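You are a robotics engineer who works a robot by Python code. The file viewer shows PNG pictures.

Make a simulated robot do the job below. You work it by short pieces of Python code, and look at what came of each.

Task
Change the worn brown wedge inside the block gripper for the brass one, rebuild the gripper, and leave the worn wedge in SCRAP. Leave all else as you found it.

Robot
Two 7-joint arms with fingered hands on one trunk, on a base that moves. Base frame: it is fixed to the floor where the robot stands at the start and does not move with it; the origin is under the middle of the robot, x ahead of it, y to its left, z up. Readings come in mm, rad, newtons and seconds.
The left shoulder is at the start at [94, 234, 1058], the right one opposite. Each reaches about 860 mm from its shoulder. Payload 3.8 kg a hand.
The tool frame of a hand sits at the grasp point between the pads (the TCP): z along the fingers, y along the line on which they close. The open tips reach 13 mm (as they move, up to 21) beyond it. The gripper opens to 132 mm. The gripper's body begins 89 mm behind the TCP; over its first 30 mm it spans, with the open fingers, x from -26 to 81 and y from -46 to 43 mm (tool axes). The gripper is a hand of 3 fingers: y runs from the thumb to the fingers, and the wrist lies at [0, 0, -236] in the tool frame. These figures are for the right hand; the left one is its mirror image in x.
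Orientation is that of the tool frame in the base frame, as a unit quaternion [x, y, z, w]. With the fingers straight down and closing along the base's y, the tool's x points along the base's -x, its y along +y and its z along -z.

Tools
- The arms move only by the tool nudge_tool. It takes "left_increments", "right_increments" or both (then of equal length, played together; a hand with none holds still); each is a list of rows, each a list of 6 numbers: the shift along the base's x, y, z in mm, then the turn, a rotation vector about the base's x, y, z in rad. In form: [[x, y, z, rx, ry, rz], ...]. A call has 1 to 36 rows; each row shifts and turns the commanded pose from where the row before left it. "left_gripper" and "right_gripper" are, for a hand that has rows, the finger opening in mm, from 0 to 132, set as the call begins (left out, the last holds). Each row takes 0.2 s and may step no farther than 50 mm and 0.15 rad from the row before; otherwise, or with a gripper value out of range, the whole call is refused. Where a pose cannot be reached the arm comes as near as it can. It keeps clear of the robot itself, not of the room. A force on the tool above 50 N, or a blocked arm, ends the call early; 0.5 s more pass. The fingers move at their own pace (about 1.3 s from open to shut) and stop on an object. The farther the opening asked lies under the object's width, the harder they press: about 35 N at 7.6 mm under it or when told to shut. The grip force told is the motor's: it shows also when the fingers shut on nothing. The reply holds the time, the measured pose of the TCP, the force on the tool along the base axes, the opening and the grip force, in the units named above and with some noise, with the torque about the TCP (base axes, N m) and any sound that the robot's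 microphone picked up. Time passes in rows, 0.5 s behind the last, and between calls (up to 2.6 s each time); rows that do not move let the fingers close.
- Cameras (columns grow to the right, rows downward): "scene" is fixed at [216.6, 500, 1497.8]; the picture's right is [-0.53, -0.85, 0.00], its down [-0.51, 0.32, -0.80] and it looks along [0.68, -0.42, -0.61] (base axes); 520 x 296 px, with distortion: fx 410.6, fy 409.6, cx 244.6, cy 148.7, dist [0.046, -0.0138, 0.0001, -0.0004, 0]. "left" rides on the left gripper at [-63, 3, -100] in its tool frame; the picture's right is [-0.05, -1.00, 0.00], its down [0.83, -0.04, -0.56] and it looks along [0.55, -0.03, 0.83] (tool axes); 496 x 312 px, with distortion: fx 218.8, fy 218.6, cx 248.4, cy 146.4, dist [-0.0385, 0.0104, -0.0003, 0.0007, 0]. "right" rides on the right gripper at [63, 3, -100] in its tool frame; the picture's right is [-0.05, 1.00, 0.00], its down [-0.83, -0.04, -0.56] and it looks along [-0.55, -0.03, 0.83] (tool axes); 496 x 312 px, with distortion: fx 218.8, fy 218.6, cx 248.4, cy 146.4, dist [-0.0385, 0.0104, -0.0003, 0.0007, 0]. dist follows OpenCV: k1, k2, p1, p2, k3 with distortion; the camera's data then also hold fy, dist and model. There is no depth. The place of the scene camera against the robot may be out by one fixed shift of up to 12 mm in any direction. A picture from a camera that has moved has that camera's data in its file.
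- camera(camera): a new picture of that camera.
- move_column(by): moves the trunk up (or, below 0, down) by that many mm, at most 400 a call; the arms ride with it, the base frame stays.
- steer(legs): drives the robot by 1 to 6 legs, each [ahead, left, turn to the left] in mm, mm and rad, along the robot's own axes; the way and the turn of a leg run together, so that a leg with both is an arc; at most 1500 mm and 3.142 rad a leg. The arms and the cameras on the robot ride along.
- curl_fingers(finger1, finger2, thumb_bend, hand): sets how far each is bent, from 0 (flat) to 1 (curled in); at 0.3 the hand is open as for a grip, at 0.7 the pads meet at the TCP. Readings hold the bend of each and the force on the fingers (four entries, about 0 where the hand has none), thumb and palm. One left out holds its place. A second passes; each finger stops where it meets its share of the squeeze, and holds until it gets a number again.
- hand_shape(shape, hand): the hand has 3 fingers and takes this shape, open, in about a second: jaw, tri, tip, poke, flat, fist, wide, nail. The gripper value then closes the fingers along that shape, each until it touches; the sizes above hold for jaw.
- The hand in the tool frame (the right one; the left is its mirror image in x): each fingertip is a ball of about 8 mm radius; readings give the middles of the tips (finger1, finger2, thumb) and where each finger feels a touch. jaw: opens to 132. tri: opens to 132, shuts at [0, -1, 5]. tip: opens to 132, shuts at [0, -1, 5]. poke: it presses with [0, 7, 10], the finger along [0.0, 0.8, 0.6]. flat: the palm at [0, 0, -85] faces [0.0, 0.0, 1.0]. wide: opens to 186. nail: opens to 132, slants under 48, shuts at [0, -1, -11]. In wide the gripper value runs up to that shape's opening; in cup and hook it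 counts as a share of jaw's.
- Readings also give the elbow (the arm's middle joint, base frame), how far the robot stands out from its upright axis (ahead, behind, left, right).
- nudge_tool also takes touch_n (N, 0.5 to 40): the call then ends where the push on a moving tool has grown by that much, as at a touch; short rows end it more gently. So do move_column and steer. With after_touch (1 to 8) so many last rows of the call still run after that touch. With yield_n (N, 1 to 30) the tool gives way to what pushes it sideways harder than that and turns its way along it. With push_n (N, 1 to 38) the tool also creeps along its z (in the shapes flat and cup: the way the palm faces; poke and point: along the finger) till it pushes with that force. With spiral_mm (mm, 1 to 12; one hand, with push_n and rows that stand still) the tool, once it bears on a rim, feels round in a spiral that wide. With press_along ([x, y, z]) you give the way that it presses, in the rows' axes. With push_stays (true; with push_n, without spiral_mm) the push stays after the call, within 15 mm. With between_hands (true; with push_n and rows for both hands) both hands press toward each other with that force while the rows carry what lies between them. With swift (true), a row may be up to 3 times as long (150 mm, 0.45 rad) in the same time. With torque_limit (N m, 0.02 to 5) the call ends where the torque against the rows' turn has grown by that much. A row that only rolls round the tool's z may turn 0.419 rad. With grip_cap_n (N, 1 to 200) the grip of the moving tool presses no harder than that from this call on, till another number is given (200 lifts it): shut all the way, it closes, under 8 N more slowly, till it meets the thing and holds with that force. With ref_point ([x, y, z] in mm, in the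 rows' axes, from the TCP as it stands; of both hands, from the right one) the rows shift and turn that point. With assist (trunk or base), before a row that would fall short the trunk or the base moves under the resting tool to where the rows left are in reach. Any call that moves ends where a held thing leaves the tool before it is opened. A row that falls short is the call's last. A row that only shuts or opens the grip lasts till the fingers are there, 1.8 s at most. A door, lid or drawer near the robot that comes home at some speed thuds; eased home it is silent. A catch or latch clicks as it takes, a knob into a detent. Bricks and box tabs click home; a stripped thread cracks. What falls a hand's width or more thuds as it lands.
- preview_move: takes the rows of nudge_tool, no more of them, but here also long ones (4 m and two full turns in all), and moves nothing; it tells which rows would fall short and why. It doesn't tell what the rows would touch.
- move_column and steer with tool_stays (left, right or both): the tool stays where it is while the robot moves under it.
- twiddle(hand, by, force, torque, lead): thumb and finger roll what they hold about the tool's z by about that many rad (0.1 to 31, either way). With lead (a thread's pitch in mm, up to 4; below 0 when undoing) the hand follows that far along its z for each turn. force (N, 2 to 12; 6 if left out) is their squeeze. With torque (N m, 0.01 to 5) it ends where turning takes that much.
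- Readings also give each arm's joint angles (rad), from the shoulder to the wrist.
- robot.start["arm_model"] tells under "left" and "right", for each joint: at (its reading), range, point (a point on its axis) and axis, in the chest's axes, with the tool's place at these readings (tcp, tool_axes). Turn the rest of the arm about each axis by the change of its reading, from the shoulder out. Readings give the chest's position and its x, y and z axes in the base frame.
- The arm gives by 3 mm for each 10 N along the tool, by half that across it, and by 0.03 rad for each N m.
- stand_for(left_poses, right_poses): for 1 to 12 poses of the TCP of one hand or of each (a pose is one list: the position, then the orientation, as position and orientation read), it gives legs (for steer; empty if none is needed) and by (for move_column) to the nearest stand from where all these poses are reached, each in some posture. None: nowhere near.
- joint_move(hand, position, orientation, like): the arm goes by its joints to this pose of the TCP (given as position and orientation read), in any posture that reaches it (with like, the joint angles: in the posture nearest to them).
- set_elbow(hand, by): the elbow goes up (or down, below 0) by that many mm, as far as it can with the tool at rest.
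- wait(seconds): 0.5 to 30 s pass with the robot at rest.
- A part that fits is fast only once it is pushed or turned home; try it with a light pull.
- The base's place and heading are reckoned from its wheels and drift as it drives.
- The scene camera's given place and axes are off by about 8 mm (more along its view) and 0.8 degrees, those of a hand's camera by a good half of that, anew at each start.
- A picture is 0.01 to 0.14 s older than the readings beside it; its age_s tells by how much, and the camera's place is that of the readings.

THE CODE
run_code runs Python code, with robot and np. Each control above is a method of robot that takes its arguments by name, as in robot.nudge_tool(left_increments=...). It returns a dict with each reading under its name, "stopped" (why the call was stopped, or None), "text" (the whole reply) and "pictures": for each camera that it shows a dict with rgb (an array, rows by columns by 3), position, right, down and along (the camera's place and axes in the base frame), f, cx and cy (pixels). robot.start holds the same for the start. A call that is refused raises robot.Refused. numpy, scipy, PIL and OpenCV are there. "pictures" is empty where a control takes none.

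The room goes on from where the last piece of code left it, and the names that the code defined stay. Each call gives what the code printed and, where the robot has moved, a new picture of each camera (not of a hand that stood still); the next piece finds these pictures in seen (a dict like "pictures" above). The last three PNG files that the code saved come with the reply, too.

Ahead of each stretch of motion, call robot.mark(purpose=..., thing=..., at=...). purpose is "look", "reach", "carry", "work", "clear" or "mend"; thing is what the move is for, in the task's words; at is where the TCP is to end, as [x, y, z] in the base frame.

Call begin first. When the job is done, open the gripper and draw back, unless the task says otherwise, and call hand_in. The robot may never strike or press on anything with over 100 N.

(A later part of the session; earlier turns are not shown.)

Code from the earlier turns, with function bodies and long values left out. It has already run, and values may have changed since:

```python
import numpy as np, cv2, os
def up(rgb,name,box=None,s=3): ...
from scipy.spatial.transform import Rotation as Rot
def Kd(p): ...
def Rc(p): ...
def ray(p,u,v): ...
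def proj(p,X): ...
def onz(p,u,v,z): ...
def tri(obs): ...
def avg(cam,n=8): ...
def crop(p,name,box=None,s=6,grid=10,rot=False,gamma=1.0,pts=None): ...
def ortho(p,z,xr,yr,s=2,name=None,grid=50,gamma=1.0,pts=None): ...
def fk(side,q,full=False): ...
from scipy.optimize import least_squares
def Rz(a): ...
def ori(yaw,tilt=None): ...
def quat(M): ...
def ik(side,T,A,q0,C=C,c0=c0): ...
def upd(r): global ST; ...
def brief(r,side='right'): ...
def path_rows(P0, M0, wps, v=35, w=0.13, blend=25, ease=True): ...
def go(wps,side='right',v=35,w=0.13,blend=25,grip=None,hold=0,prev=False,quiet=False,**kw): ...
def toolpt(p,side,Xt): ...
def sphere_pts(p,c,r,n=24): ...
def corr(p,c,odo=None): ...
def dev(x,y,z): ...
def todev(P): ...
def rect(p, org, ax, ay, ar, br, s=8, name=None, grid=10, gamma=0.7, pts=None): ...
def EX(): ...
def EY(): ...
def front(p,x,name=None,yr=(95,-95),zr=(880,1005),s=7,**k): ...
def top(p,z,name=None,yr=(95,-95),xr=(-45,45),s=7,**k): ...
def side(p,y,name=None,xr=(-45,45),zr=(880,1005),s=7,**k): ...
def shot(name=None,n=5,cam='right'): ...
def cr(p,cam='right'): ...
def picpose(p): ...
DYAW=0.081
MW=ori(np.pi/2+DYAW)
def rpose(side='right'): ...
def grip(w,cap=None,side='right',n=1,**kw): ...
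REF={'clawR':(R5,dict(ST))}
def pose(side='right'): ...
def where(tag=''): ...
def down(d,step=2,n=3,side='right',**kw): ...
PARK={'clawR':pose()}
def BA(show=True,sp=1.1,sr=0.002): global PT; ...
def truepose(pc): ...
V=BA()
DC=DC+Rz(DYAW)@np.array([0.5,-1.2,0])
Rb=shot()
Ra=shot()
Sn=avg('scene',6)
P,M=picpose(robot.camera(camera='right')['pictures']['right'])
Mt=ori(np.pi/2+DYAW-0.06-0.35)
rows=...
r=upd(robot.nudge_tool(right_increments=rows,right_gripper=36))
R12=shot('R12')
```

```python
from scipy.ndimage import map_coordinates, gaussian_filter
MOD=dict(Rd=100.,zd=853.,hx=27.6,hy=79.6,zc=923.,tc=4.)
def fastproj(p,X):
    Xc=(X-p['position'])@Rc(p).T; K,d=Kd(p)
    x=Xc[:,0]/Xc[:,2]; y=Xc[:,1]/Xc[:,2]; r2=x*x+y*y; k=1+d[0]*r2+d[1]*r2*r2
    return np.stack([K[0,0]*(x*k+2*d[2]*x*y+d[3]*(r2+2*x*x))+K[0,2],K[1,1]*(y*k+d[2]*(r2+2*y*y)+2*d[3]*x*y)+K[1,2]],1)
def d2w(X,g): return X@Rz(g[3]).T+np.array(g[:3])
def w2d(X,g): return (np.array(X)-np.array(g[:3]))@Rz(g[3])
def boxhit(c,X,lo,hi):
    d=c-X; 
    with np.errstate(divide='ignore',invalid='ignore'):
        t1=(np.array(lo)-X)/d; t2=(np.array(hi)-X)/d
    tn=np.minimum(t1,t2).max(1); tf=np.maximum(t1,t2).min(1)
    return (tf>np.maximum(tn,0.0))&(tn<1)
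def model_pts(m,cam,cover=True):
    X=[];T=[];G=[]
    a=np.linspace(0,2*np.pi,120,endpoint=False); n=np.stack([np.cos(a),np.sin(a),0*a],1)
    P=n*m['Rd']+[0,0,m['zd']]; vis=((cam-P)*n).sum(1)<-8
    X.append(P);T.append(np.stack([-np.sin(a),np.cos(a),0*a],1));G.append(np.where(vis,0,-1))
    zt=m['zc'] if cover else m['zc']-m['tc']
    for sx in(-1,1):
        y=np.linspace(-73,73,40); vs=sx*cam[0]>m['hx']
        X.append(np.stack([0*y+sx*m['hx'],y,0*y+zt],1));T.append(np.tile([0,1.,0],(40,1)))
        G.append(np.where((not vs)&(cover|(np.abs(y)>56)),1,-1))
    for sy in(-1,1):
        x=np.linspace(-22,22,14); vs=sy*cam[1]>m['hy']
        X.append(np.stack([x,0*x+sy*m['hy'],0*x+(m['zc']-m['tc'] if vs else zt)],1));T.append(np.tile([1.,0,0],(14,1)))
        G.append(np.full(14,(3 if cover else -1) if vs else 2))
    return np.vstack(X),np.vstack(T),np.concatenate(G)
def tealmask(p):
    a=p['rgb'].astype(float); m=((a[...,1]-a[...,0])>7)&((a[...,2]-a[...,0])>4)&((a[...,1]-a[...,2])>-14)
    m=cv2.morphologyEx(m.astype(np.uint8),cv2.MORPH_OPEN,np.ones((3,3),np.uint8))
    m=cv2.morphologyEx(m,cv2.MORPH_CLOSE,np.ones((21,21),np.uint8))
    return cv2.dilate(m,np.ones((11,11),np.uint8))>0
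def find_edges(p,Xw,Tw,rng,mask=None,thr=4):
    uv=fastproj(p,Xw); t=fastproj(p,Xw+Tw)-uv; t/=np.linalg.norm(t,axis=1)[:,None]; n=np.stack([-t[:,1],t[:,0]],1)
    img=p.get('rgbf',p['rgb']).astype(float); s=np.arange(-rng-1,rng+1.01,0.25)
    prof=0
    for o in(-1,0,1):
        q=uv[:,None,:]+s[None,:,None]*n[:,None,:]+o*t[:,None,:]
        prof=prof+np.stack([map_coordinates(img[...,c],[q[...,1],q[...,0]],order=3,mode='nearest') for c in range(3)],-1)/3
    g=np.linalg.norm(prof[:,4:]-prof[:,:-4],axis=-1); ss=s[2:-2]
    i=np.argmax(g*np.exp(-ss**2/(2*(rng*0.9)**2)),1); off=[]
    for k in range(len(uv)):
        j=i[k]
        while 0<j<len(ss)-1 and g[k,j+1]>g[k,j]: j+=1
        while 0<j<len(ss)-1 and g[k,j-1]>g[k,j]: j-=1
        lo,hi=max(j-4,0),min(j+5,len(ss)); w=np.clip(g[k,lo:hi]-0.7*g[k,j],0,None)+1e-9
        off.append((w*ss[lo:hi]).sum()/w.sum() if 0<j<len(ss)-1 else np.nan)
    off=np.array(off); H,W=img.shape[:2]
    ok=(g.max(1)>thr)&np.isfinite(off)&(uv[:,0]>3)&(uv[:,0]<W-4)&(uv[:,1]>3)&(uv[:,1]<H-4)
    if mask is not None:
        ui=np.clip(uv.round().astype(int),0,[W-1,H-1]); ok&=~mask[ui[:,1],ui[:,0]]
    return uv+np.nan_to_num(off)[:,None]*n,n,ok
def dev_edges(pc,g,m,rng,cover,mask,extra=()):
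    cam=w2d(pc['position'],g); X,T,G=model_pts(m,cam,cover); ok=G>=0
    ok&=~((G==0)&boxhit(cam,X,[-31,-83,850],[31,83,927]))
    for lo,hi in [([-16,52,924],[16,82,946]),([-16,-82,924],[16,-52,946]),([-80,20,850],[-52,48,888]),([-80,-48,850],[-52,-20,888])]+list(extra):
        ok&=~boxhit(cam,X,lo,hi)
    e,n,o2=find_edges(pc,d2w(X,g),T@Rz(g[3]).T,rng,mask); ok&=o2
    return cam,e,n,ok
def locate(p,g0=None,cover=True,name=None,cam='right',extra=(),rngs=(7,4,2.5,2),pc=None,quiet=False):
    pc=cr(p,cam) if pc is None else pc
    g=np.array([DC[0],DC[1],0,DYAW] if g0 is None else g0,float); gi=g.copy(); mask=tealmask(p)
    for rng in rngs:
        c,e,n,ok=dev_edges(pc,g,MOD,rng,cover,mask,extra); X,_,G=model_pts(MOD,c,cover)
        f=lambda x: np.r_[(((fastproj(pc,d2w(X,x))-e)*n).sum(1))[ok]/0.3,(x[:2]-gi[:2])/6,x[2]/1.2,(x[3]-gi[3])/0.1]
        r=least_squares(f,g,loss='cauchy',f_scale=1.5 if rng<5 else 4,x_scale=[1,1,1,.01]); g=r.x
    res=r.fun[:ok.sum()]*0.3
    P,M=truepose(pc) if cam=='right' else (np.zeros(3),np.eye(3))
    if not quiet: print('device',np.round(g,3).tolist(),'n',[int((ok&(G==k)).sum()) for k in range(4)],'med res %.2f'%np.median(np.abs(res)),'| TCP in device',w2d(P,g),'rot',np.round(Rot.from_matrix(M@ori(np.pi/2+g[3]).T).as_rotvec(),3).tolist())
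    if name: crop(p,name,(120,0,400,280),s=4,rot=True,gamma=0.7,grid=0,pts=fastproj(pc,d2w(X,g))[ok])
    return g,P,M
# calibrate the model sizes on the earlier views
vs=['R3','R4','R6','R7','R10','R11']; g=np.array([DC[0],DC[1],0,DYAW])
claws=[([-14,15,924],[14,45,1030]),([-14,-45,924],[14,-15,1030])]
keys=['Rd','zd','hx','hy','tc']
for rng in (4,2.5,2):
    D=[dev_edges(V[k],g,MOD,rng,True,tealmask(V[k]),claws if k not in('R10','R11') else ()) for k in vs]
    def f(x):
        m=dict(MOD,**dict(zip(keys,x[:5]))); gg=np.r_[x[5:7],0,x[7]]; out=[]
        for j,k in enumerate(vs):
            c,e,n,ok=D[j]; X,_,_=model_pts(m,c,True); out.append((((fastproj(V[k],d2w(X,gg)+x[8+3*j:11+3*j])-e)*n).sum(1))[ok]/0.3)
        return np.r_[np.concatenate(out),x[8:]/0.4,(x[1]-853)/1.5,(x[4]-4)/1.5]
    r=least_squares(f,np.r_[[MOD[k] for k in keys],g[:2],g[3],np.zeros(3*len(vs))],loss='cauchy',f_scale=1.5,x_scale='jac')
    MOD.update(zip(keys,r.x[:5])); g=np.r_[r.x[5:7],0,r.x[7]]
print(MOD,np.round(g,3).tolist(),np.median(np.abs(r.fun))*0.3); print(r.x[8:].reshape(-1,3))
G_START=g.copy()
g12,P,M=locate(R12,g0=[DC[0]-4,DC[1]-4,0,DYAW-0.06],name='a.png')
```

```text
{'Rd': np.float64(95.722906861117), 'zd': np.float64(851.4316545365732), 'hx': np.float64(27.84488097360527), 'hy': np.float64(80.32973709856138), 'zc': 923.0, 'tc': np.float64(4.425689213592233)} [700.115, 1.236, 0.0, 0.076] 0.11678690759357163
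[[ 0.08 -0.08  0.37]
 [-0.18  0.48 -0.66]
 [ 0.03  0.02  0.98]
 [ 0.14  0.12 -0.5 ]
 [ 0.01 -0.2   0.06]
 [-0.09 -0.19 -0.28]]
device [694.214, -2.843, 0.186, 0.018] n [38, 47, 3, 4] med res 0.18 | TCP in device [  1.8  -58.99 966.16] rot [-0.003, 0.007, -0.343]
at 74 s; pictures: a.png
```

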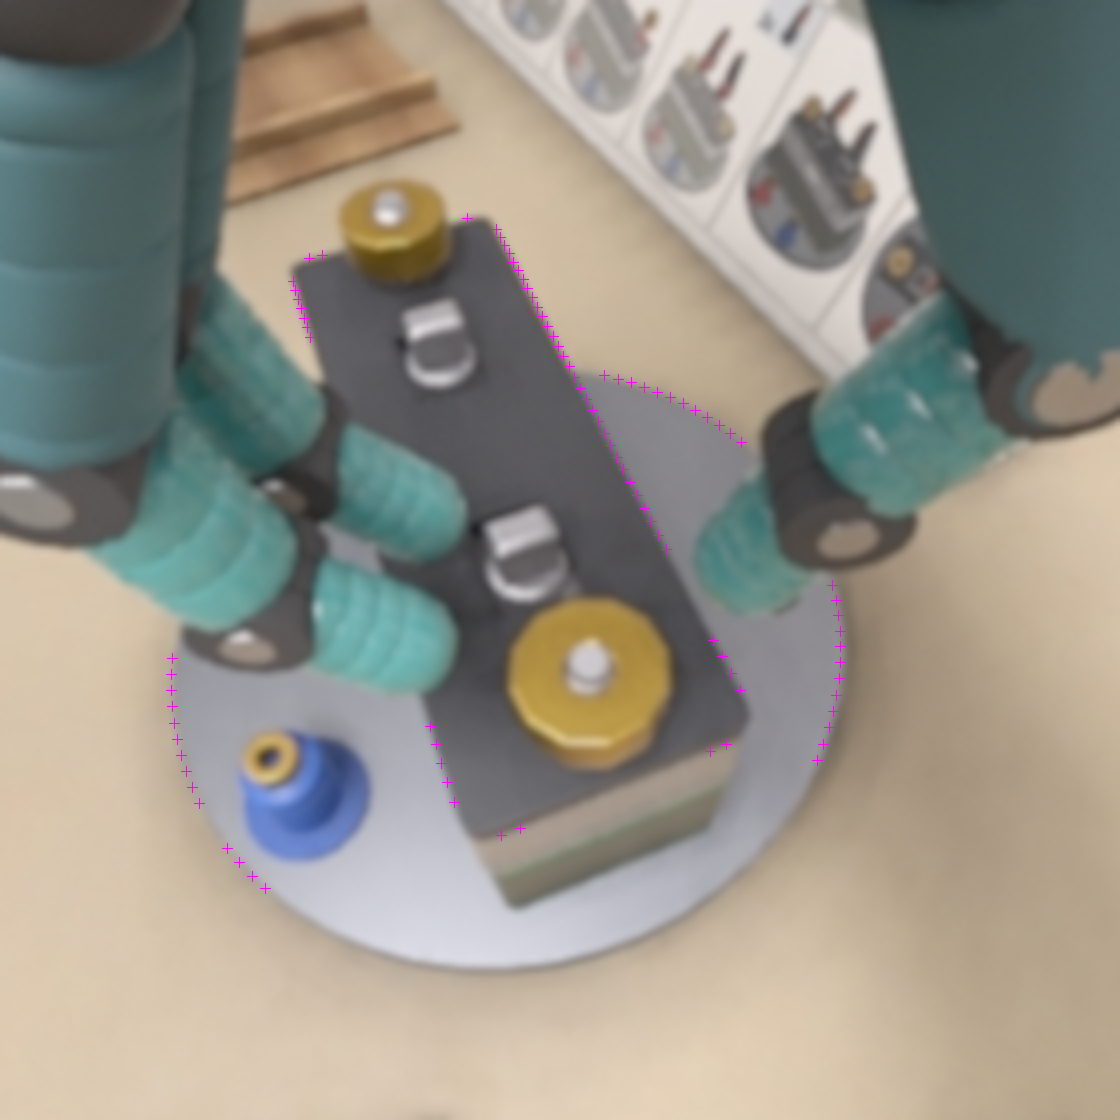

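```python
GD=g12.copy()
def setdev(g):
    global DC,DYAW,MW,GD
    GD=np.array(g); DC=np.array([g[0],g[1],0.]); DYAW=g[3]; MW=ori(np.pi/2+DYAW)
setdev(g12)
def look(name=None,cover=True,n=4,**k):
    global LOC,PIC
    PIC=shot(n=n); g,P,M=locate(PIC,cover=cover,name=name,**k); LOC=(g,P,M); setdev(g); return PIC
def gorel(wps,v=20,w=0.13,blend=20,grip=None,hold=0,pre=0,**kw):
    # waypoints (xyz in the gripper's own frame, yaw or matrix), from the pose found by the last look()
    g,P,M=LOC
    W=[(d2w(np.array(x,float),g),ori(np.pi/2+g[3]+a) if np.isscalar(a) else a) for x,a in wps]
    rows=[[0.]*6]*pre+path_rows(P,M,W,v,w,blend)+[[0.]*6]*hold
    a=dict(right_increments=rows,**kw)
    if grip is not None: a['right_gripper']=grip
    r=upd(robot.nudge_tool(**a)); brief(r); return r
def pcl(p=None):
    # calibrated camera of the last look, shifted so that the gripper's height is the model's
    q=cr(PIC if p is None else p); q['position']=q['position']-np.array([0,0,LOC[0][2]]); return q
def at(u,v,z): return todev(onz(pcl(),u,v,z))
look()
print('stud',at(252.3,113.8,943),at(302,227.7,943))
robot.mark(purpose='reach',thing='right thumb nut',at=list(dev(0,-66,939.5)))
r=gorel([((0,-66,953),-0.42),((0,-66,939.5),-0.42)],v=8,hold=1)
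look('a.png'); crop(PIC,'b.png',(200,90,320,190),s=8,rot=True,gamma=0.7)
```

```text
device [694.219, -2.842, 0.165, 0.018] n [39, 47, 3, 4] med res 0.18 | TCP in device [  1.79 -58.99 966.18] rot [-0.003, 0.007, -0.343]
stud [  0.53 -65.89 943.  ] [  0.19  65.13 943.  ]
t 75.1 stop None pos [694.1 -66.2 940.7] yaw,ry,rx [1.169, -0.006, -0.001] F [0.1, 0.9, -0.4] Tq [-0.02, 0.02, 0.03] w 36.8 gf 0.0 ff [0.0, 0.0, 0.1, 0.0, 0.1, 0.0]
   >> right joints allow a turn about the tool's z of: [4.363, -1.745]
device [695.01, -2.483, 0.334, 0.019] n [35, 34, 1, 13] med res 0.16 | TCP in device [ -1.12 -65.79 940.87] rot [-0.003, -0.004, -0.423]
at 75 s; pictures: scene, right, a.png, b.png
```

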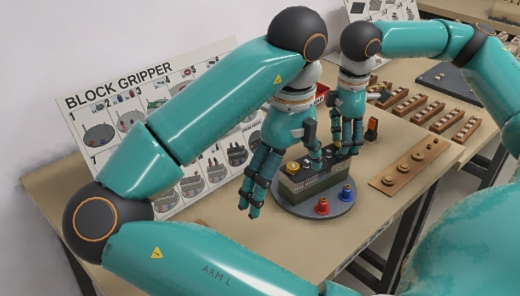

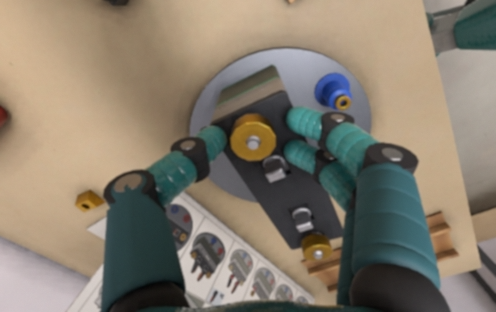

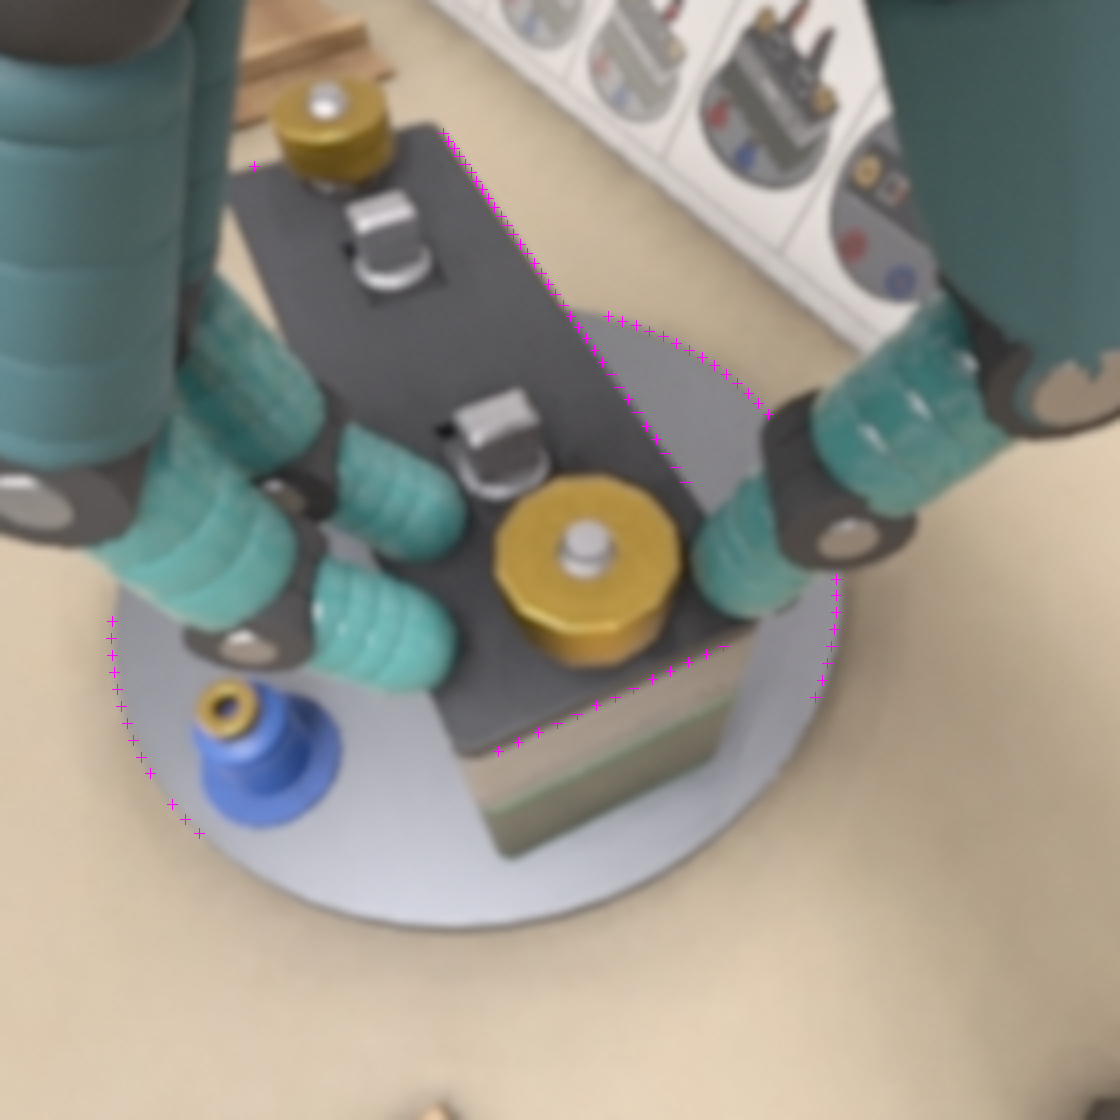

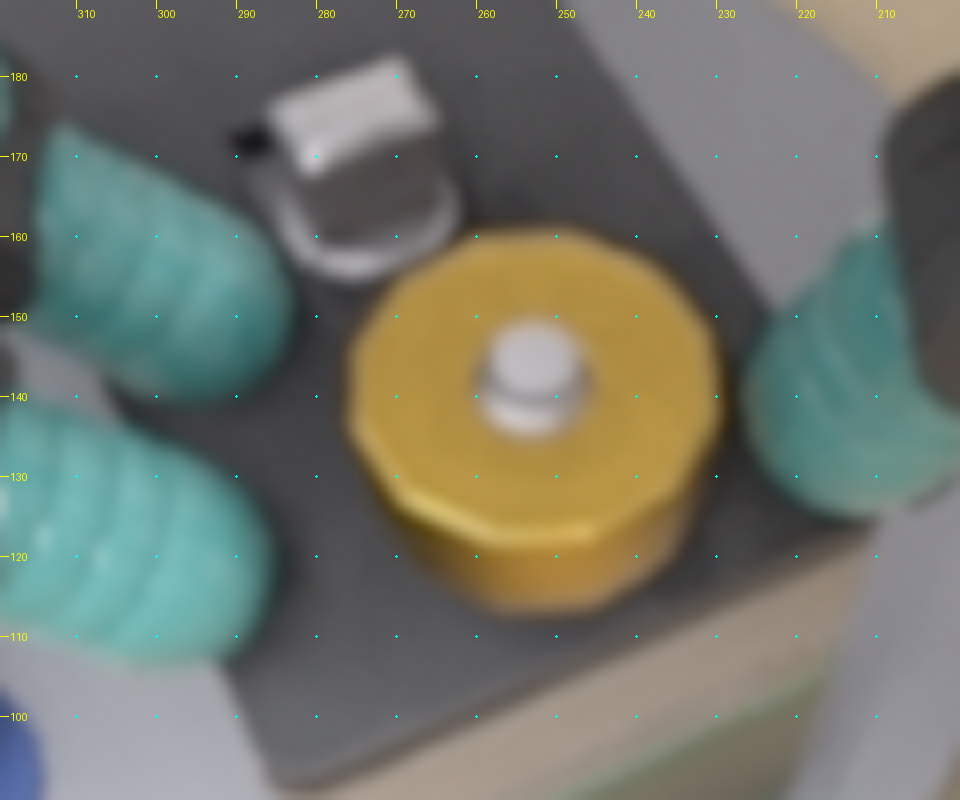

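```python
robot.mark(purpose='work',thing='right thumb nut',at=list(dev(0,-66,956)))
d=Rz(DYAW)@np.array([1.7,-0.5,-1.5])
r=upd(robot.nudge_tool(right_increments=[list(d)+[0,0,0]]+[[0.]*6]*3,right_gripper=0,grip_cap_n=16)); brief(r); print(r['right_fingertips'])
r=upd(robot.nudge_tool(right_increments=[[0,0,0,0,0,0.06]]*3+[[0,0,0,0,0,0.14]]*8,torque_limit=0.45)); brief(r); print(r['right_fingertips'])
look('a.png'); crop(PIC,'b.png',(200,90,320,190),s=8,rot=True,gamma=0.7)
```

```text
t 76.4 stop None pos [695.  -69.2 938.2] yaw,ry,rx [1.169, -0.006, -0.001] F [-0.1, 0.1, 0.8] Tq [-0.01, 0.02, 0.0] w 16.7 gf 13.3 ff [0.0, 0.2, 0.1, 0.1, 0.0, 0.0]
   >> right joints allow a turn about the tool's z of: [4.363, -1.745]
[[11.7, 14.2, 5.4], [-11.9, 11.6, 5.6], [-0.1, -20.6, 3.8]]
t 79.0 stop None pos [696.2 -66.4 938.5] yaw,ry,rx [2.471, -0.001, 0.01] F [-0.6, 3.1, -0.3] Tq [0.0, -0.02, -0.03] w 14.8 gf 15.8 ff [5.6, 6.6, 0.0, 0.0, 13.3, 0.0]
   >> right joints allow a turn about the tool's z of: [5.585, -0.349]
[[12.2, 13.0, 4.0], [-12.5, 10.6, 3.1], [-0.3, -17.5, 2.9]]
device [694.785, -1.963, 0.469, 0.02] n [38, 22, 1, 3] med res 0.15 | TCP in device [  1.49 -65.46 938.18] rot [0.007, -0.006, 0.878]
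at 79 s; pictures: scene, right, a.png, b.png
```

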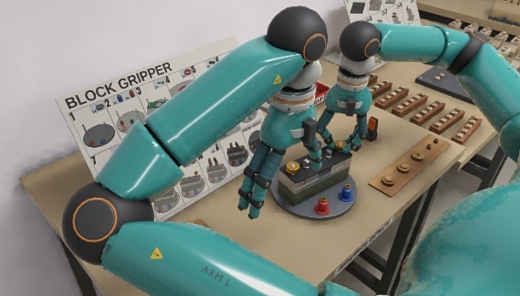

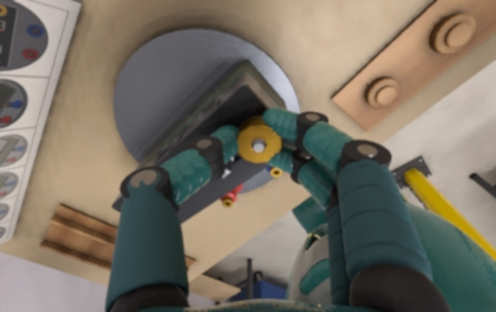

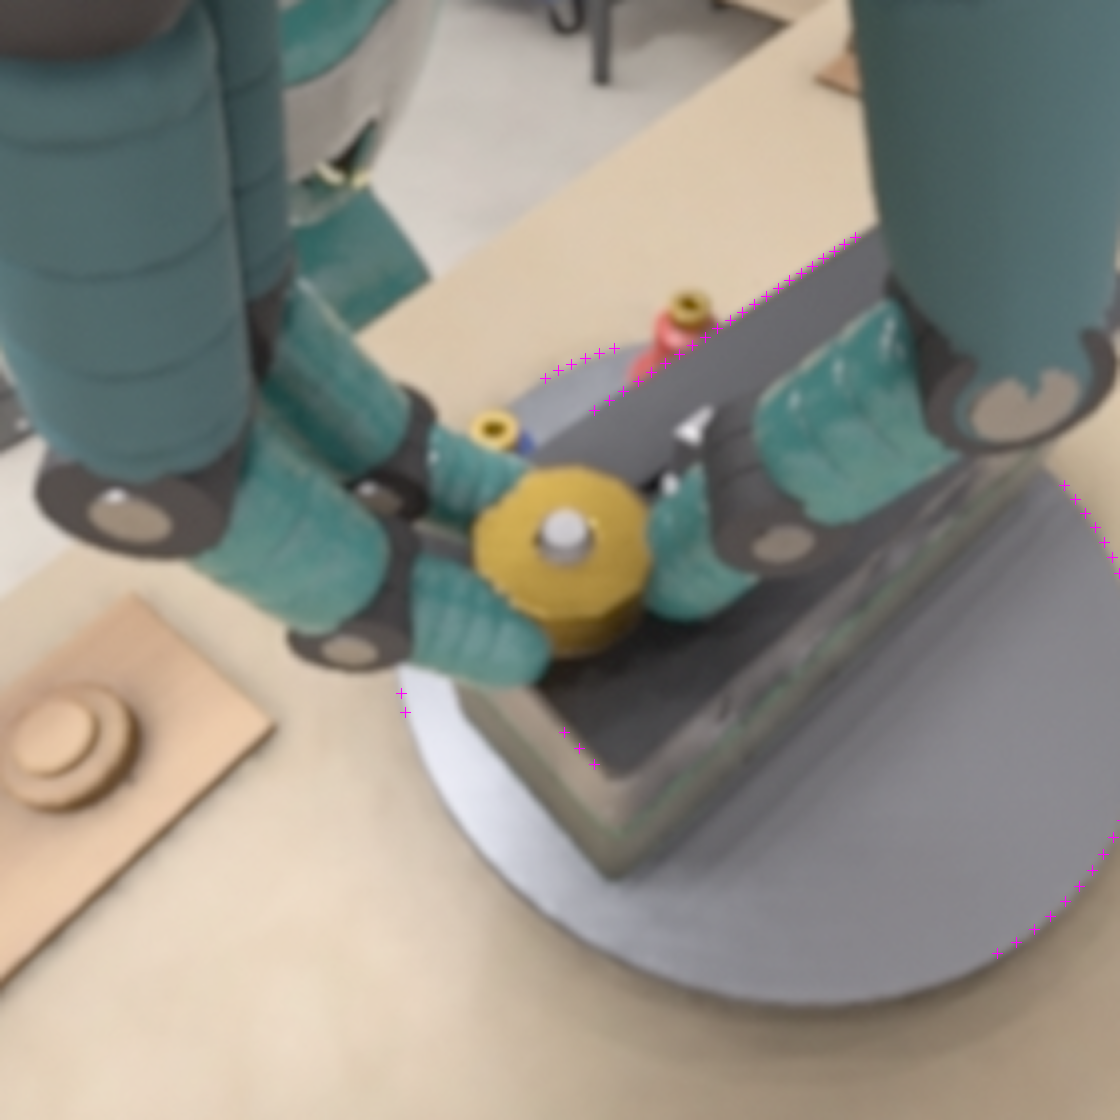

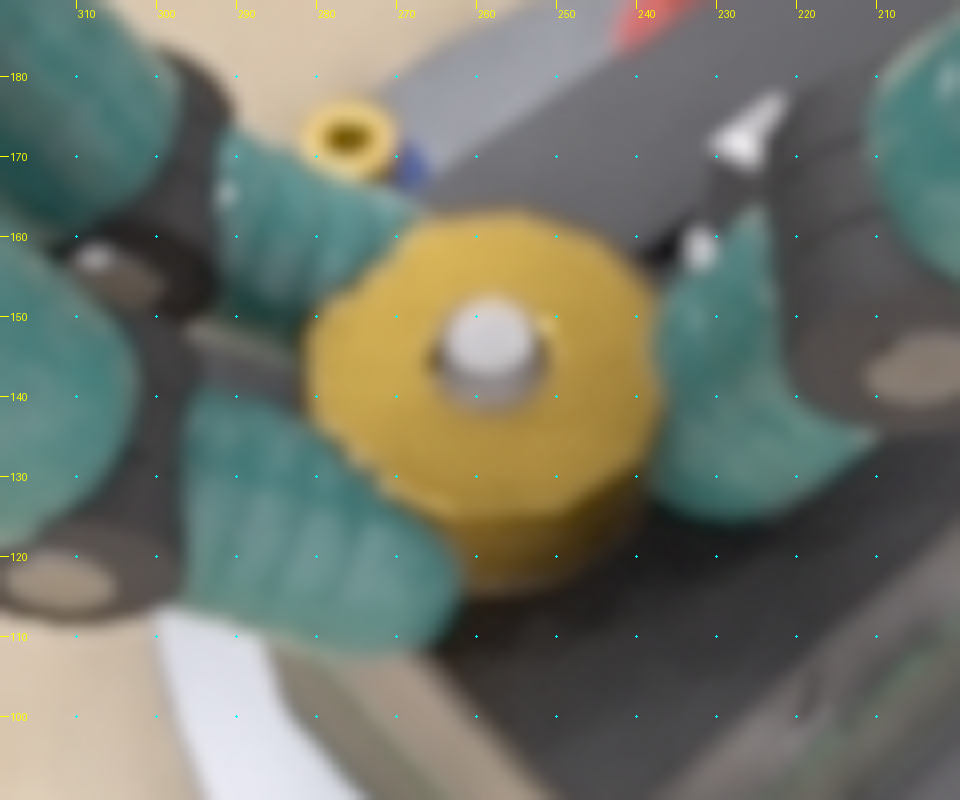

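```python
Z6=[0.]*6
def roll(a,n=6):
    w=np.array([0.6]+[1.]*(n-2)+[0.6]); return [[0,0,0,0,0,float(a*x/w.sum())] for x in w]
def short(r,tag): print(tag,'t',r['time_s'],r['stopped'],'F',r['right_wrist_force'],'Tz',r['right_wrist_torque'][2],'w',r['right_gripper_width'],'ff',[r['right_finger forces'][i] for i in(0,1,4)],[l for l in r['text'].split('\n') if l.startswith('heard')],'tipsy',[t[1] for t in r['right_fingertips']])
def back(a,shift=(0,0,0),op=31):
    rows=[Z6]+roll(a)
    if np.linalg.norm(shift)>0: rows+=[list(map(float,shift))+[0,0,0]]
    r=upd(robot.nudge_tool(right_increments=rows,right_gripper=op)); return r
def fwd(a,cap=12,**kw):
    r=upd(robot.nudge_tool(right_increments=[Z6]+roll(a),right_gripper=0,grip_cap_n=cap,**kw)); return r
N0=None
r=back(-1.3,Rz(DYAW)@np.array([-0.7,0,0.5])); short(r,'back'); look(); N0=PIC
for i in range(4):
    r=fwd(1.3); short(r,'fwd')
    if r['stopped']: break
    r=back(-1.3,(0,0,0.3)); short(r,'back'); look()
    if r['stopped']: break
crop(N0,'a.png',(200,90,320,190),s=8,rot=True,gamma=0.7)
crop(PIC,'b.png',(200,90,320,190),s=8,rot=True,gamma=0.7)
```

```text
back t 81.7 None F [0.4, -0.3, 1.4] Tz 0.0 w 32.4 ff [0.0, 0.0, 0.0] [] tipsy [23.5, 24.2, -25.4]
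device [695.488, -1.676, -0.234, 0.02] n [35, 34, 0, 13] med res 0.16 | TCP in device [  0.36 -66.32 939.16] rot [-0.001, -0.004, -0.423]
fwd t 84.0 None F [0.5, -0.7, 0.3] Tz -0.05 w 12.6 ff [4.0, 5.3, 8.9] [] tipsy [9.8, 11.0, -15.8]
back t 86.5 None F [0.4, 0.2, 0.0] Tz 0.02 w 29.8 ff [0.0, 0.0, 0.0] [] tipsy [24.4, 22.6, -23.6]
device [696.74, -2.404, 0.767, 0.017] n [35, 34, 0, 12] med res 0.15 | TCP in device [  0.76 -67.2  938.9 ] rot [0.0, -0.003, -0.427]
fwd t 88.5 None F [1.1, 0.6, 0.0] Tz -0.06 w 16.0 ff [3.0, 4.2, 6.4] [] tipsy [14.9, 14.3, -16.0]
back t 91.2 None F [0.0, 0.2, -0.2] Tz -0.01 w 31.5 ff [0.1, 0.0, 0.0] [] tipsy [22.7, 23.1, -24.9]
device [694.869, -2.242, -0.614, 0.021] n [35, 34, 0, 13] med res 0.16 | TCP in device [  0.2  -66.99 939.37] rot [-0.0, -0.005, -0.426]
fwd t 93.5 None F [0.4, 2.1, -1.9] Tz -0.01 w 18.3 ff [4.4, 5.3, 11.3] [] tipsy [15.2, 16.2, -17.2]
back t 96.1 None F [0.5, 0.1, 0.7] Tz -0.03 w 29.7 ff [0.0, 0.0, 0.1] [] tipsy [22.6, 23.3, -24.4]
device [695.049, -2.261, -0.618, 0.019] n [34, 34, 0, 12] med res 0.16 | TCP in device [ -0.25 -66.57 938.97] rot [0.0, -0.003, -0.424]
fwd t 98.5 None F [0.4, 1.3, -0.4] Tz -0.09 w 13.5 ff [3.6, 3.7, 8.3] [] tipsy [13.1, 10.3, -18.3]
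back t 101.2 None F [-0.1, 0.4, -0.8] Tz -0.01 w 29.8 ff [0.0, 0.0, 0.0] [] tipsy [24.1, 24.3, -25.4]
device [696.703, -2.222, -0.009, 0.016] n [36, 34, 0, 13] med res 0.18 | TCP in device [  0.91 -66.4  940.35] rot [-0.0, -0.004, -0.424]
at 101 s; pictures: scene, right, a.png, b.png
```

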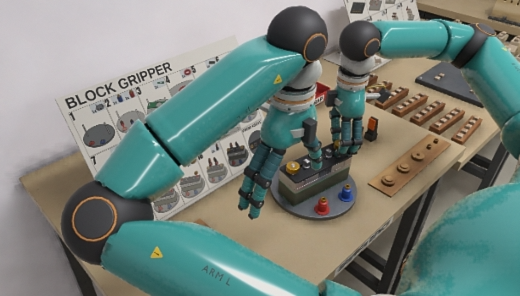

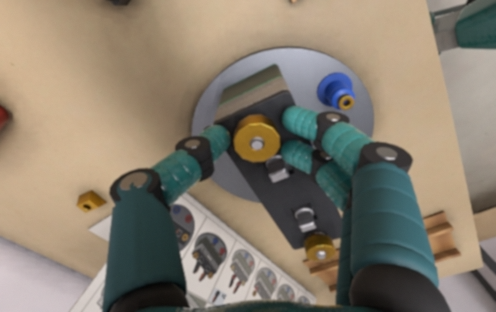

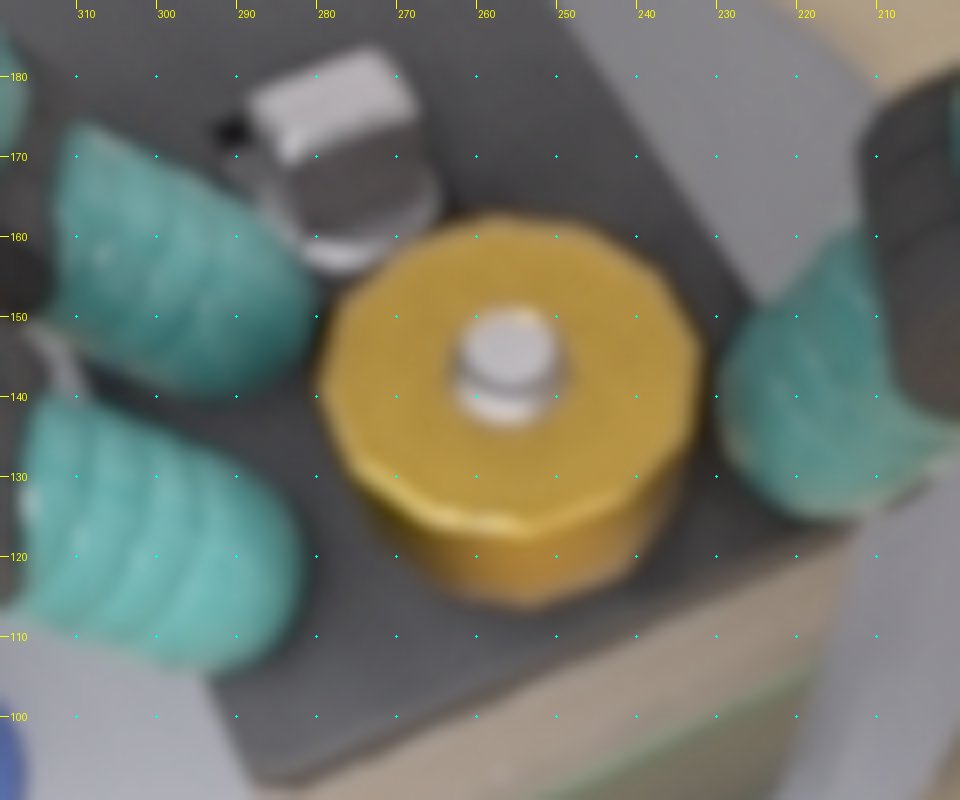

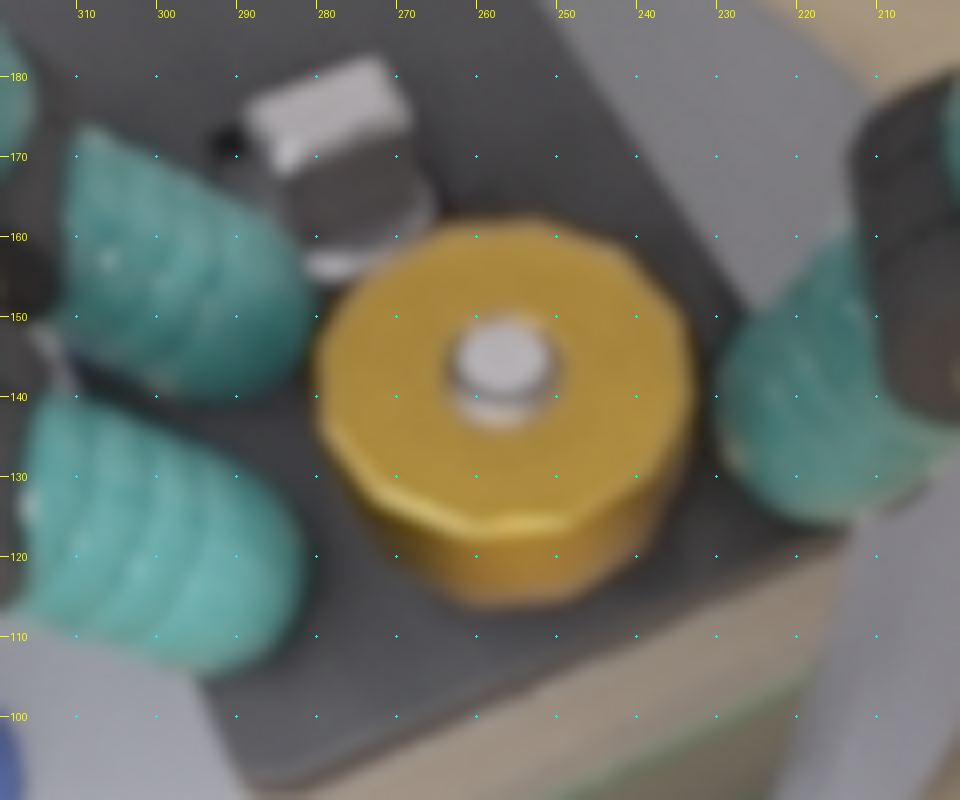

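```python
def nutfit(p,yn,z0,r0=13.4,free_r=False):
    # height of the nut's top face from its far outline; centre on the stud
    g=LOC[0]; pc=cr(p); cam=w2d(pc['position'],g); mask=cv2.erode(tealmask(p).astype(np.uint8),np.ones((5,5),np.uint8))>0
    a=np.linspace(0,2*np.pi,72,endpoint=False); n3=np.stack([np.cos(a),np.sin(a),0*a],1); T=np.stack([-np.sin(a),np.cos(a),0*a],1)@Rz(g[3]).T
    x=np.array([z0,r0])
    X=lambda x: d2w(n3*x[1]+[0,yn,x[0]],g)
    a_=p['rgbf']; yel=np.clip((a_[...,0]+a_[...,1])/2-a_[...,2],0,None); q=dict(pc,rgbf=np.dstack([yel]*3))
    for rng in(4,2):
        e,n,ok=find_edges(q,X(x),T,rng,None,thr=12); ok&=((cam-[0,yn,0])[:2]@n3[:,:2].T)<-25
        f=lambda x: np.r_[(((fastproj(pc,X(x))-e)*n).sum(1))[ok]/0.3,(x[1]-r0)/(1 if free_r else 0.02)]
        x=least_squares(f,x,loss='cauchy',f_scale=2).x
    return x
for p in [N0,PIC]:
    LOC=locate(p); print(nutfit(p,-66,940.5,free_r=True),nutfit(p,-66,940.5))
LOC=locate(PIC,quiet=True)
NZ=nutfit(PIC,-66,941)[0]; TURN=1.3*5
def strokes(k,yn,a0,a,sgn=1,dz=-1.8,cap=12):
    # starts open at heading a0; each stroke: close, roll by a, open, roll back and re-centre
    global NZ,TURN,LOC,PIC
    for i in range(k):
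        r=fwd(a,cap); TURN+=a
        if r['stopped'] or 'heard' in r['text']: short(r,'fwd!'); brief(r); return False
        e=np.array([0,yn,NZ+dz+a*0.2])-w2d(LOC[1],LOC[0]); e=np.where(np.abs(e)>0.5,0.7*e,0); e[2]=0.27*np.sign(a)+0.4*e[2]
        r2=back(-a,Rz(DYAW)@e)
        PIC=shot(n=2); LOC=locate(PIC,quiet=True); setdev(LOC[0]); NZ=nutfit(PIC,yn,NZ+a*0.2)[0]
        print('turns %.2f nutz %.2f'%(TURN/6.283,NZ),'tcp',w2d(LOC[1],LOC[0]),'dev',np.round(LOC[0],3).tolist(),'F',r['right_wrist_force'],'Tz',r['right_wrist_torque'][2],'w',r['right_gripper_width'])
        if r2['stopped'] or 'heard' in r2['text']: brief(r2); return False
    return True
strokes(10,-66,-0.42,1.3)
crop(PIC,'b.png',(200,90,320,190),s=8,rot=True,gamma=0.7)
```

```text
device [695.488, -1.676, -0.235, 0.02] n [35, 34, 0, 13] med res 0.16 | TCP in device [  0.36 -66.32 939.16] rot [-0.001, -0.004, -0.423]
[940.97  13.63] [941.33  13.4 ]
device [696.703, -2.222, -0.009, 0.016] n [36, 34, 0, 13] med res 0.18 | TCP in device [  0.91 -66.4  940.35] rot [-0.0, -0.004, -0.424]
[942.34  13.5 ] [942.48  13.4 ]
turns 1.24 nutz 942.47 tcp [ -0.28 -66.91 940.72] dev [695.889, -2.734, 0.351, 0.017] F [-0.6, 0.6, 0.5] Tz -0.02 w 17.6
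turns 1.45 nutz 942.88 tcp [ -0.11 -66.43 941.  ] dev [695.769, -2.378, -0.248, 0.019] F [2.3, -2.1, 1.3] Tz -0.03 w 18.7
turns 1.66 nutz 943.02 tcp [ -0.46 -65.7  941.07] dev [695.846, -3.212, 0.003, 0.019] F [1.4, -1.3, 0.0] Tz -0.01 w 20.5
turns 1.86 nutz 943.34 tcp [  0.39 -65.69 941.66] dev [695.587, -2.661, -0.122, 0.018] F [-0.8, -0.2, -0.1] Tz -0.02 w 17.7
turns 2.07 nutz 943.36 tcp [ -0.52 -66.14 941.66] dev [695.759, -3.113, 0.483, 0.018] F [-1.8, -3.2, 0.2] Tz -0.01 w 18.5
turns 2.28 nutz 943.64 tcp [  0.58 -65.99 941.94] dev [695.107, -2.691, 0.049, 0.018] F [-0.1, -1.4, 0.5] Tz 0.0 w 18.8
turns 2.48 nutz 943.85 tcp [  0.37 -65.98 941.64] dev [695.128, -2.639, 0.101, 0.018] F [-3.2, 0.5, 0.8] Tz -0.05 w 19.9
turns 2.69 nutz 944.11 tcp [ -0.31 -65.92 943.12] dev [696.51, -1.48, 0.239, 0.018] F [-1.2, -1.3, 0.0] Tz -0.01 w 16.7
turns 2.90 nutz 944.49 tcp [ -0.71 -66.21 942.58] dev [696.133, -2.555, -0.987, 0.018] F [-2.1, -1.9, 0.3] Tz -0.01 w 19.2
turns 3.10 nutz 944.62 tcp [ -0.31 -66.54 943.35] dev [696.492, -2.008, -1.024, 0.016] F [-1.0, -1.8, 0.6] Tz -0.01 w 17.6
at 152 s; pictures: scene, right, b.png
```

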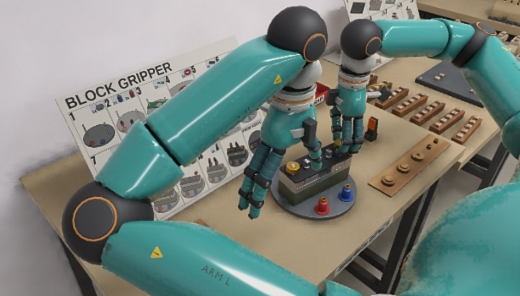

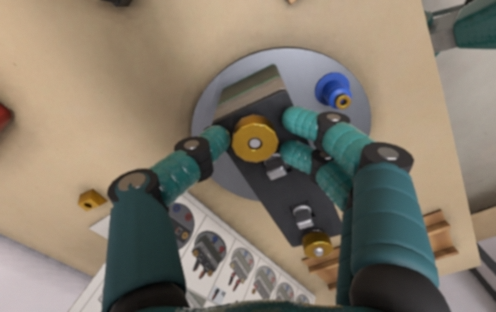

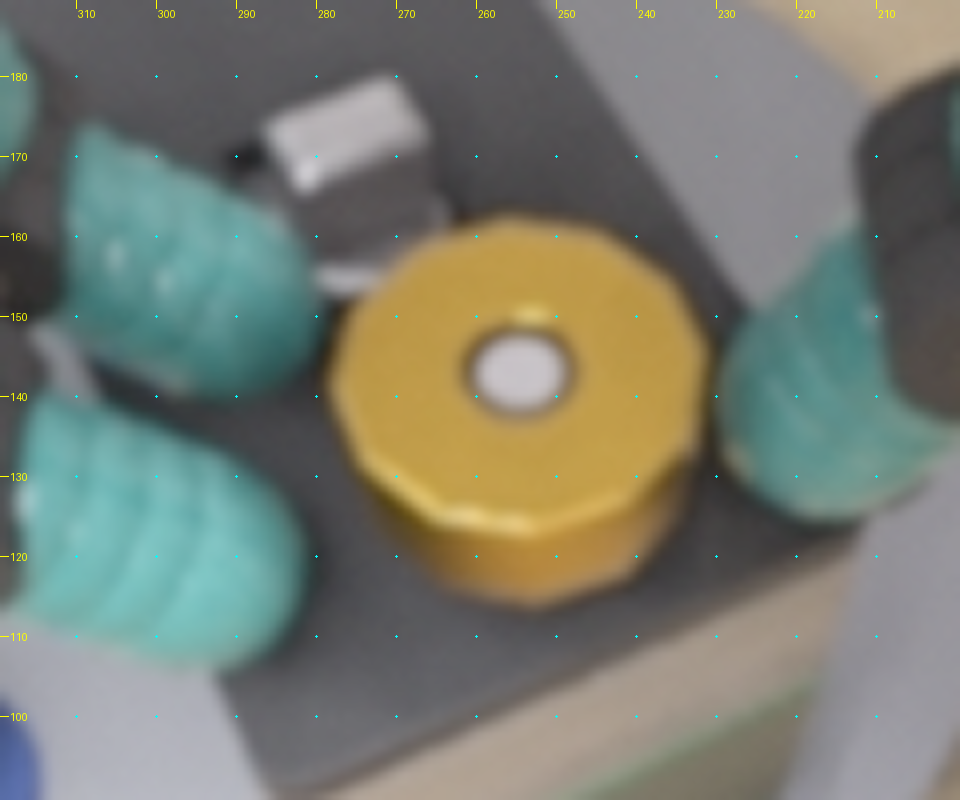

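```python
HIST=[]
def undo(k,yn,a0,a=1.35):
    for i in range(k):
        if not strokes(1,yn,a0,a): return False
        HIST.append(NZ)
        if len(HIST)>=4 and HIST[-1]-HIST[-4]<0.25: print('stalled'); return False
    return True
undo(12,-66,-0.42)
crop(PIC,'b.png',(200,90,320,190),s=8,rot=True,gamma=0.7)
```

```text
turns 3.32 nutz 944.88 tcp [ -0.95 -65.14 944.38] dev [694.26, -1.504, 0.353, 0.02] F [-3.8, -0.3, -0.6] Tz 0.0 w 19.0
turns 3.53 nutz 945.17 tcp [  1.12 -66.07 943.04] dev [695.355, -2.341, -0.839, 0.019] F [-3.5, -0.9, 0.4] Tz 0.0 w 19.3
turns 3.75 nutz 945.32 tcp [  0.24 -66.1  943.22] dev [697.112, -2.365, -0.21, 0.019] F [-4.0, 1.5, 0.6] Tz -0.01 w 16.6
turns 3.96 nutz 945.59 tcp [ -0.17 -65.93 943.44] dev [695.478, -3.195, 0.227, 0.018] F [-0.7, -0.1, 0.3] Tz -0.02 w 16.3
turns 4.18 nutz 945.90 tcp [ -0.97 -66.1  944.94] dev [696.249, -2.047, 0.614, 0.019] F [-0.4, 0.1, -0.3] Tz 0.0 w 16.6
turns 4.39 nutz 946.38 tcp [  0.43 -66.2  943.67] dev [694.108, -1.648, -0.054, 0.019] F [-0.6, -0.8, 0.2] Tz 0.01 w 19.2
turns 4.61 nutz 946.30 tcp [  0.76 -66.24 944.28] dev [695.764, -3.278, -0.082, 0.021] F [-2.5, 0.8, 0.6] Tz -0.04 w 18.9
turns 4.82 nutz 946.08 tcp [  0.78 -65.37 945.75] dev [695.281, -1.051, 0.185, 0.02] F [-2.4, 1.5, 0.4] Tz 0.0 w 18.2
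stalled
at 195 s; pictures: scene, b.png
```

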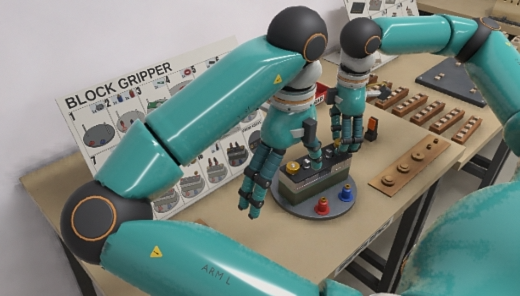

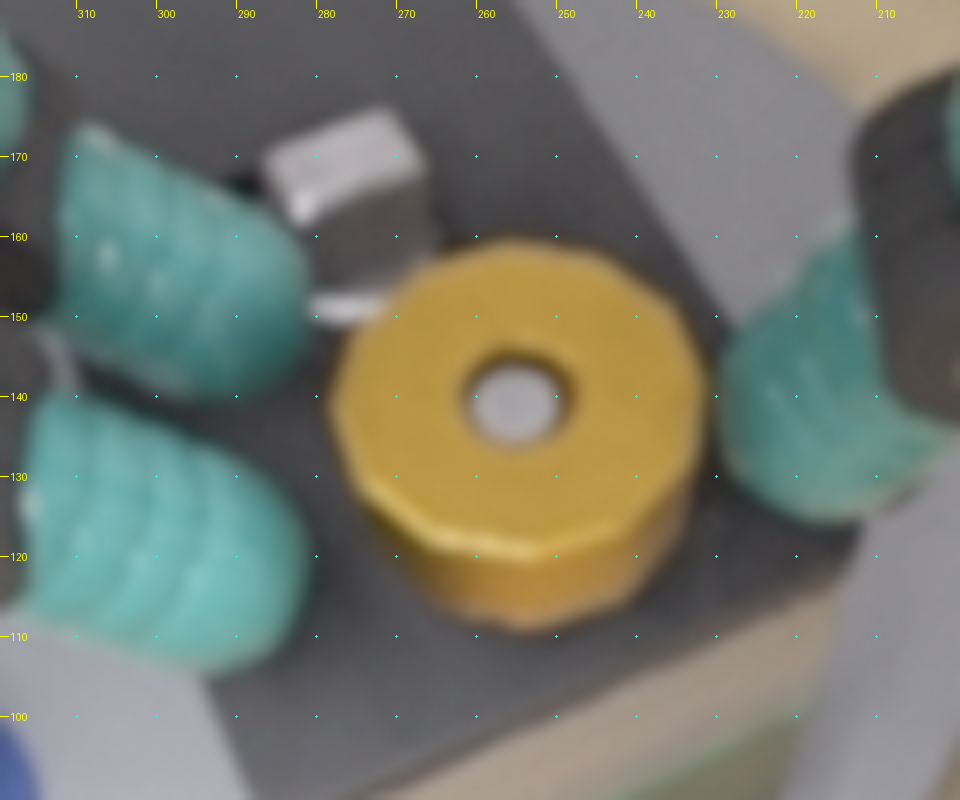

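```python
e=np.array([0.2,-66,944.3])-w2d(LOC[1],LOC[0])
r=upd(robot.nudge_tool(right_increments=[list(Rz(DYAW)@e)+[0,0,0],Z6,Z6]+roll(0.42,3),right_gripper=0,grip_cap_n=12)); short(r,'grip'); TURN+=0.42
look(); print(nutfit(PIC,-66,946)); REF['nutR_on']=(PIC,LOC)
r=down(-18,step=1.5,n=4.5)
look(); print(nutfit(PIC,-66,w2d(LOC[1],LOC[0])[2]+2))
crop(PIC,'b.png',(180,70,340,200),s=6,rot=True,gamma=0.7)
```

```text
grip t 196.2 None F [-0.4, -0.7, 0.5] Tz 0.0 w 17.7 ff [3.5, 2.8, 6.3] [] tipsy [15.2, 15.2, -19.0]
device [695.219, -1.779, -0.218, 0.02] n [25, 53, 4, 10] med res 0.21 | TCP in device [  0.85 -66.58 944.09] rot [0.004, -0.003, -0.004]
[945.24  13.4 ]
t 198.9 stop None pos [694.3 -67.6 962.3] yaw,ry,rx [1.585, -0.004, 0.004] F [0.4, 1.1, -0.4] Tq [-0.03, -0.01, -0.02] w 17.0 gf 8.9 ff [4.9, 3.8, 0.0, 0.0, 8.1, 0.0]
   >> right joints allow a turn about the tool's z of: [4.712, -1.396]
device [695.137, -1.604, -0.42, 0.02] n [26, 47, 4, 14] med res 0.19 | TCP in device [ -0.64 -66.88 962.1 ] rot [0.003, -0.002, -0.005]
[962.39  13.4 ]
at 199 s; pictures: scene, right, b.png
```

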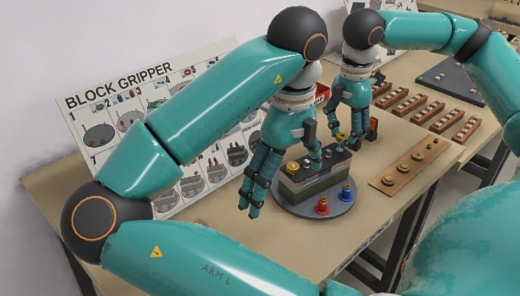

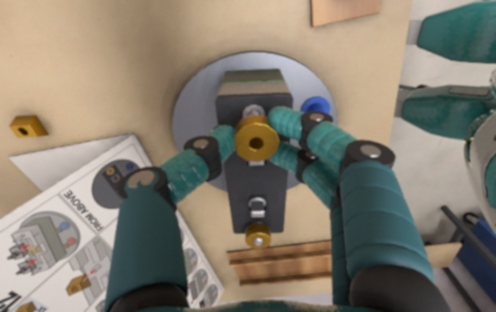

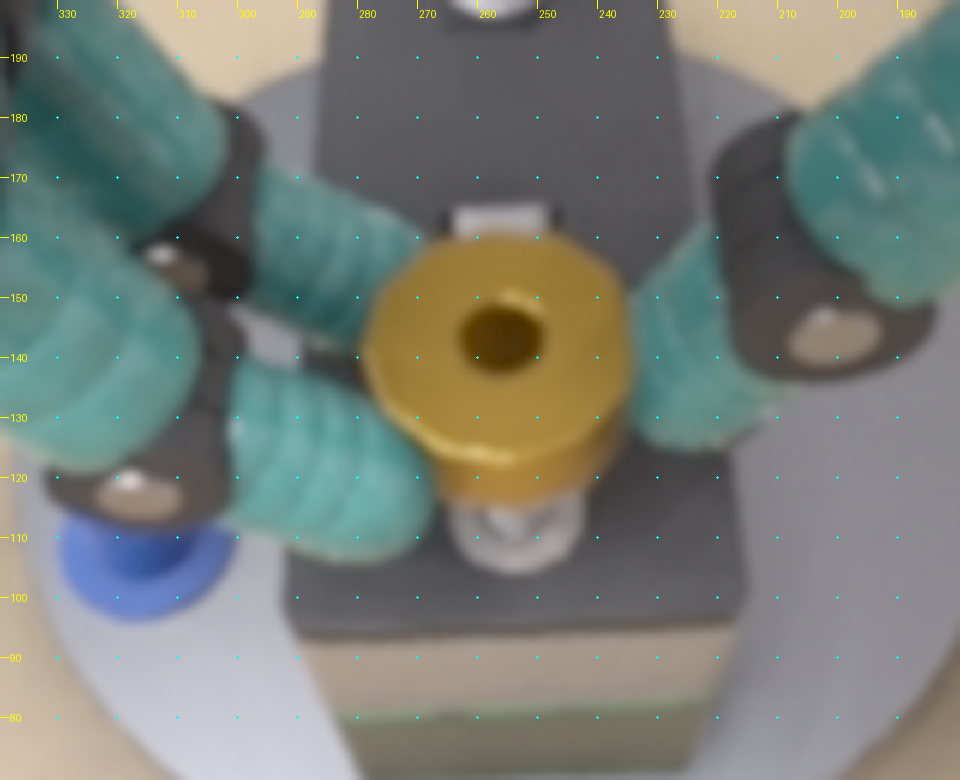

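```python
REF['nutR_off']=(PIC,LOC)
MP=ori(np.pi/2+0.02)
robot.mark(purpose='carry',thing='right thumb nut',at=[748,-135,854])
P,M=pose()
r=go([(P+[3,-12,4],MP),([735,-128,945],MP),([748,-135,900],MP),([748,-135,862],MP)],v=28,blend=25)
r=down(14,step=1.5,n=2.2); print(pose()[0])
PARK['nutR']=pose()
p=shot(); crop(p,'a.png',(180,70,340,200),s=6,rot=True,gamma=0.7)
```

```text
t 201.0 stop None pos [ 746.2 -131.6  862.7] yaw,ry,rx [1.596, 0.003, -0.0] F [0.5, -0.4, -0.8] Tq [-0.02, -0.01, -0.01] w 17.0 gf 8.4 ff [4.7, 3.6, 0.1, 0.0, 7.8, 0.1]
   >> right joints allow a turn about the tool's z of: [4.887, -1.047]
t 202.9 stop stopped in row 7 (right hand): the force on the tool changed by as much as was asked; the commanded pose now lies on the row's line, as far along as the tool got pos [ 747.5 -134.2  853.6] yaw,ry,rx [1.596, 0.003, -0.0] F [-0.9, -0.9, 0.8] Tq [-0.02, 0.0, 0.01] w 17.1 gf 8.5 ff [5.3, 4.2, 0.0, 0.1, 8.2, 0.1]
   >> right joints allow a turn about the tool's z of: [4.887, -1.047]
   >> stopped in row 7 (right hand): the force on the tool changed by as much as was asked; the commanded pose now lies on the row's line, as far along as the tool got
[ 747.84 -135.63  854.15]
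at 203 s; pictures: scene, right, a.png
```

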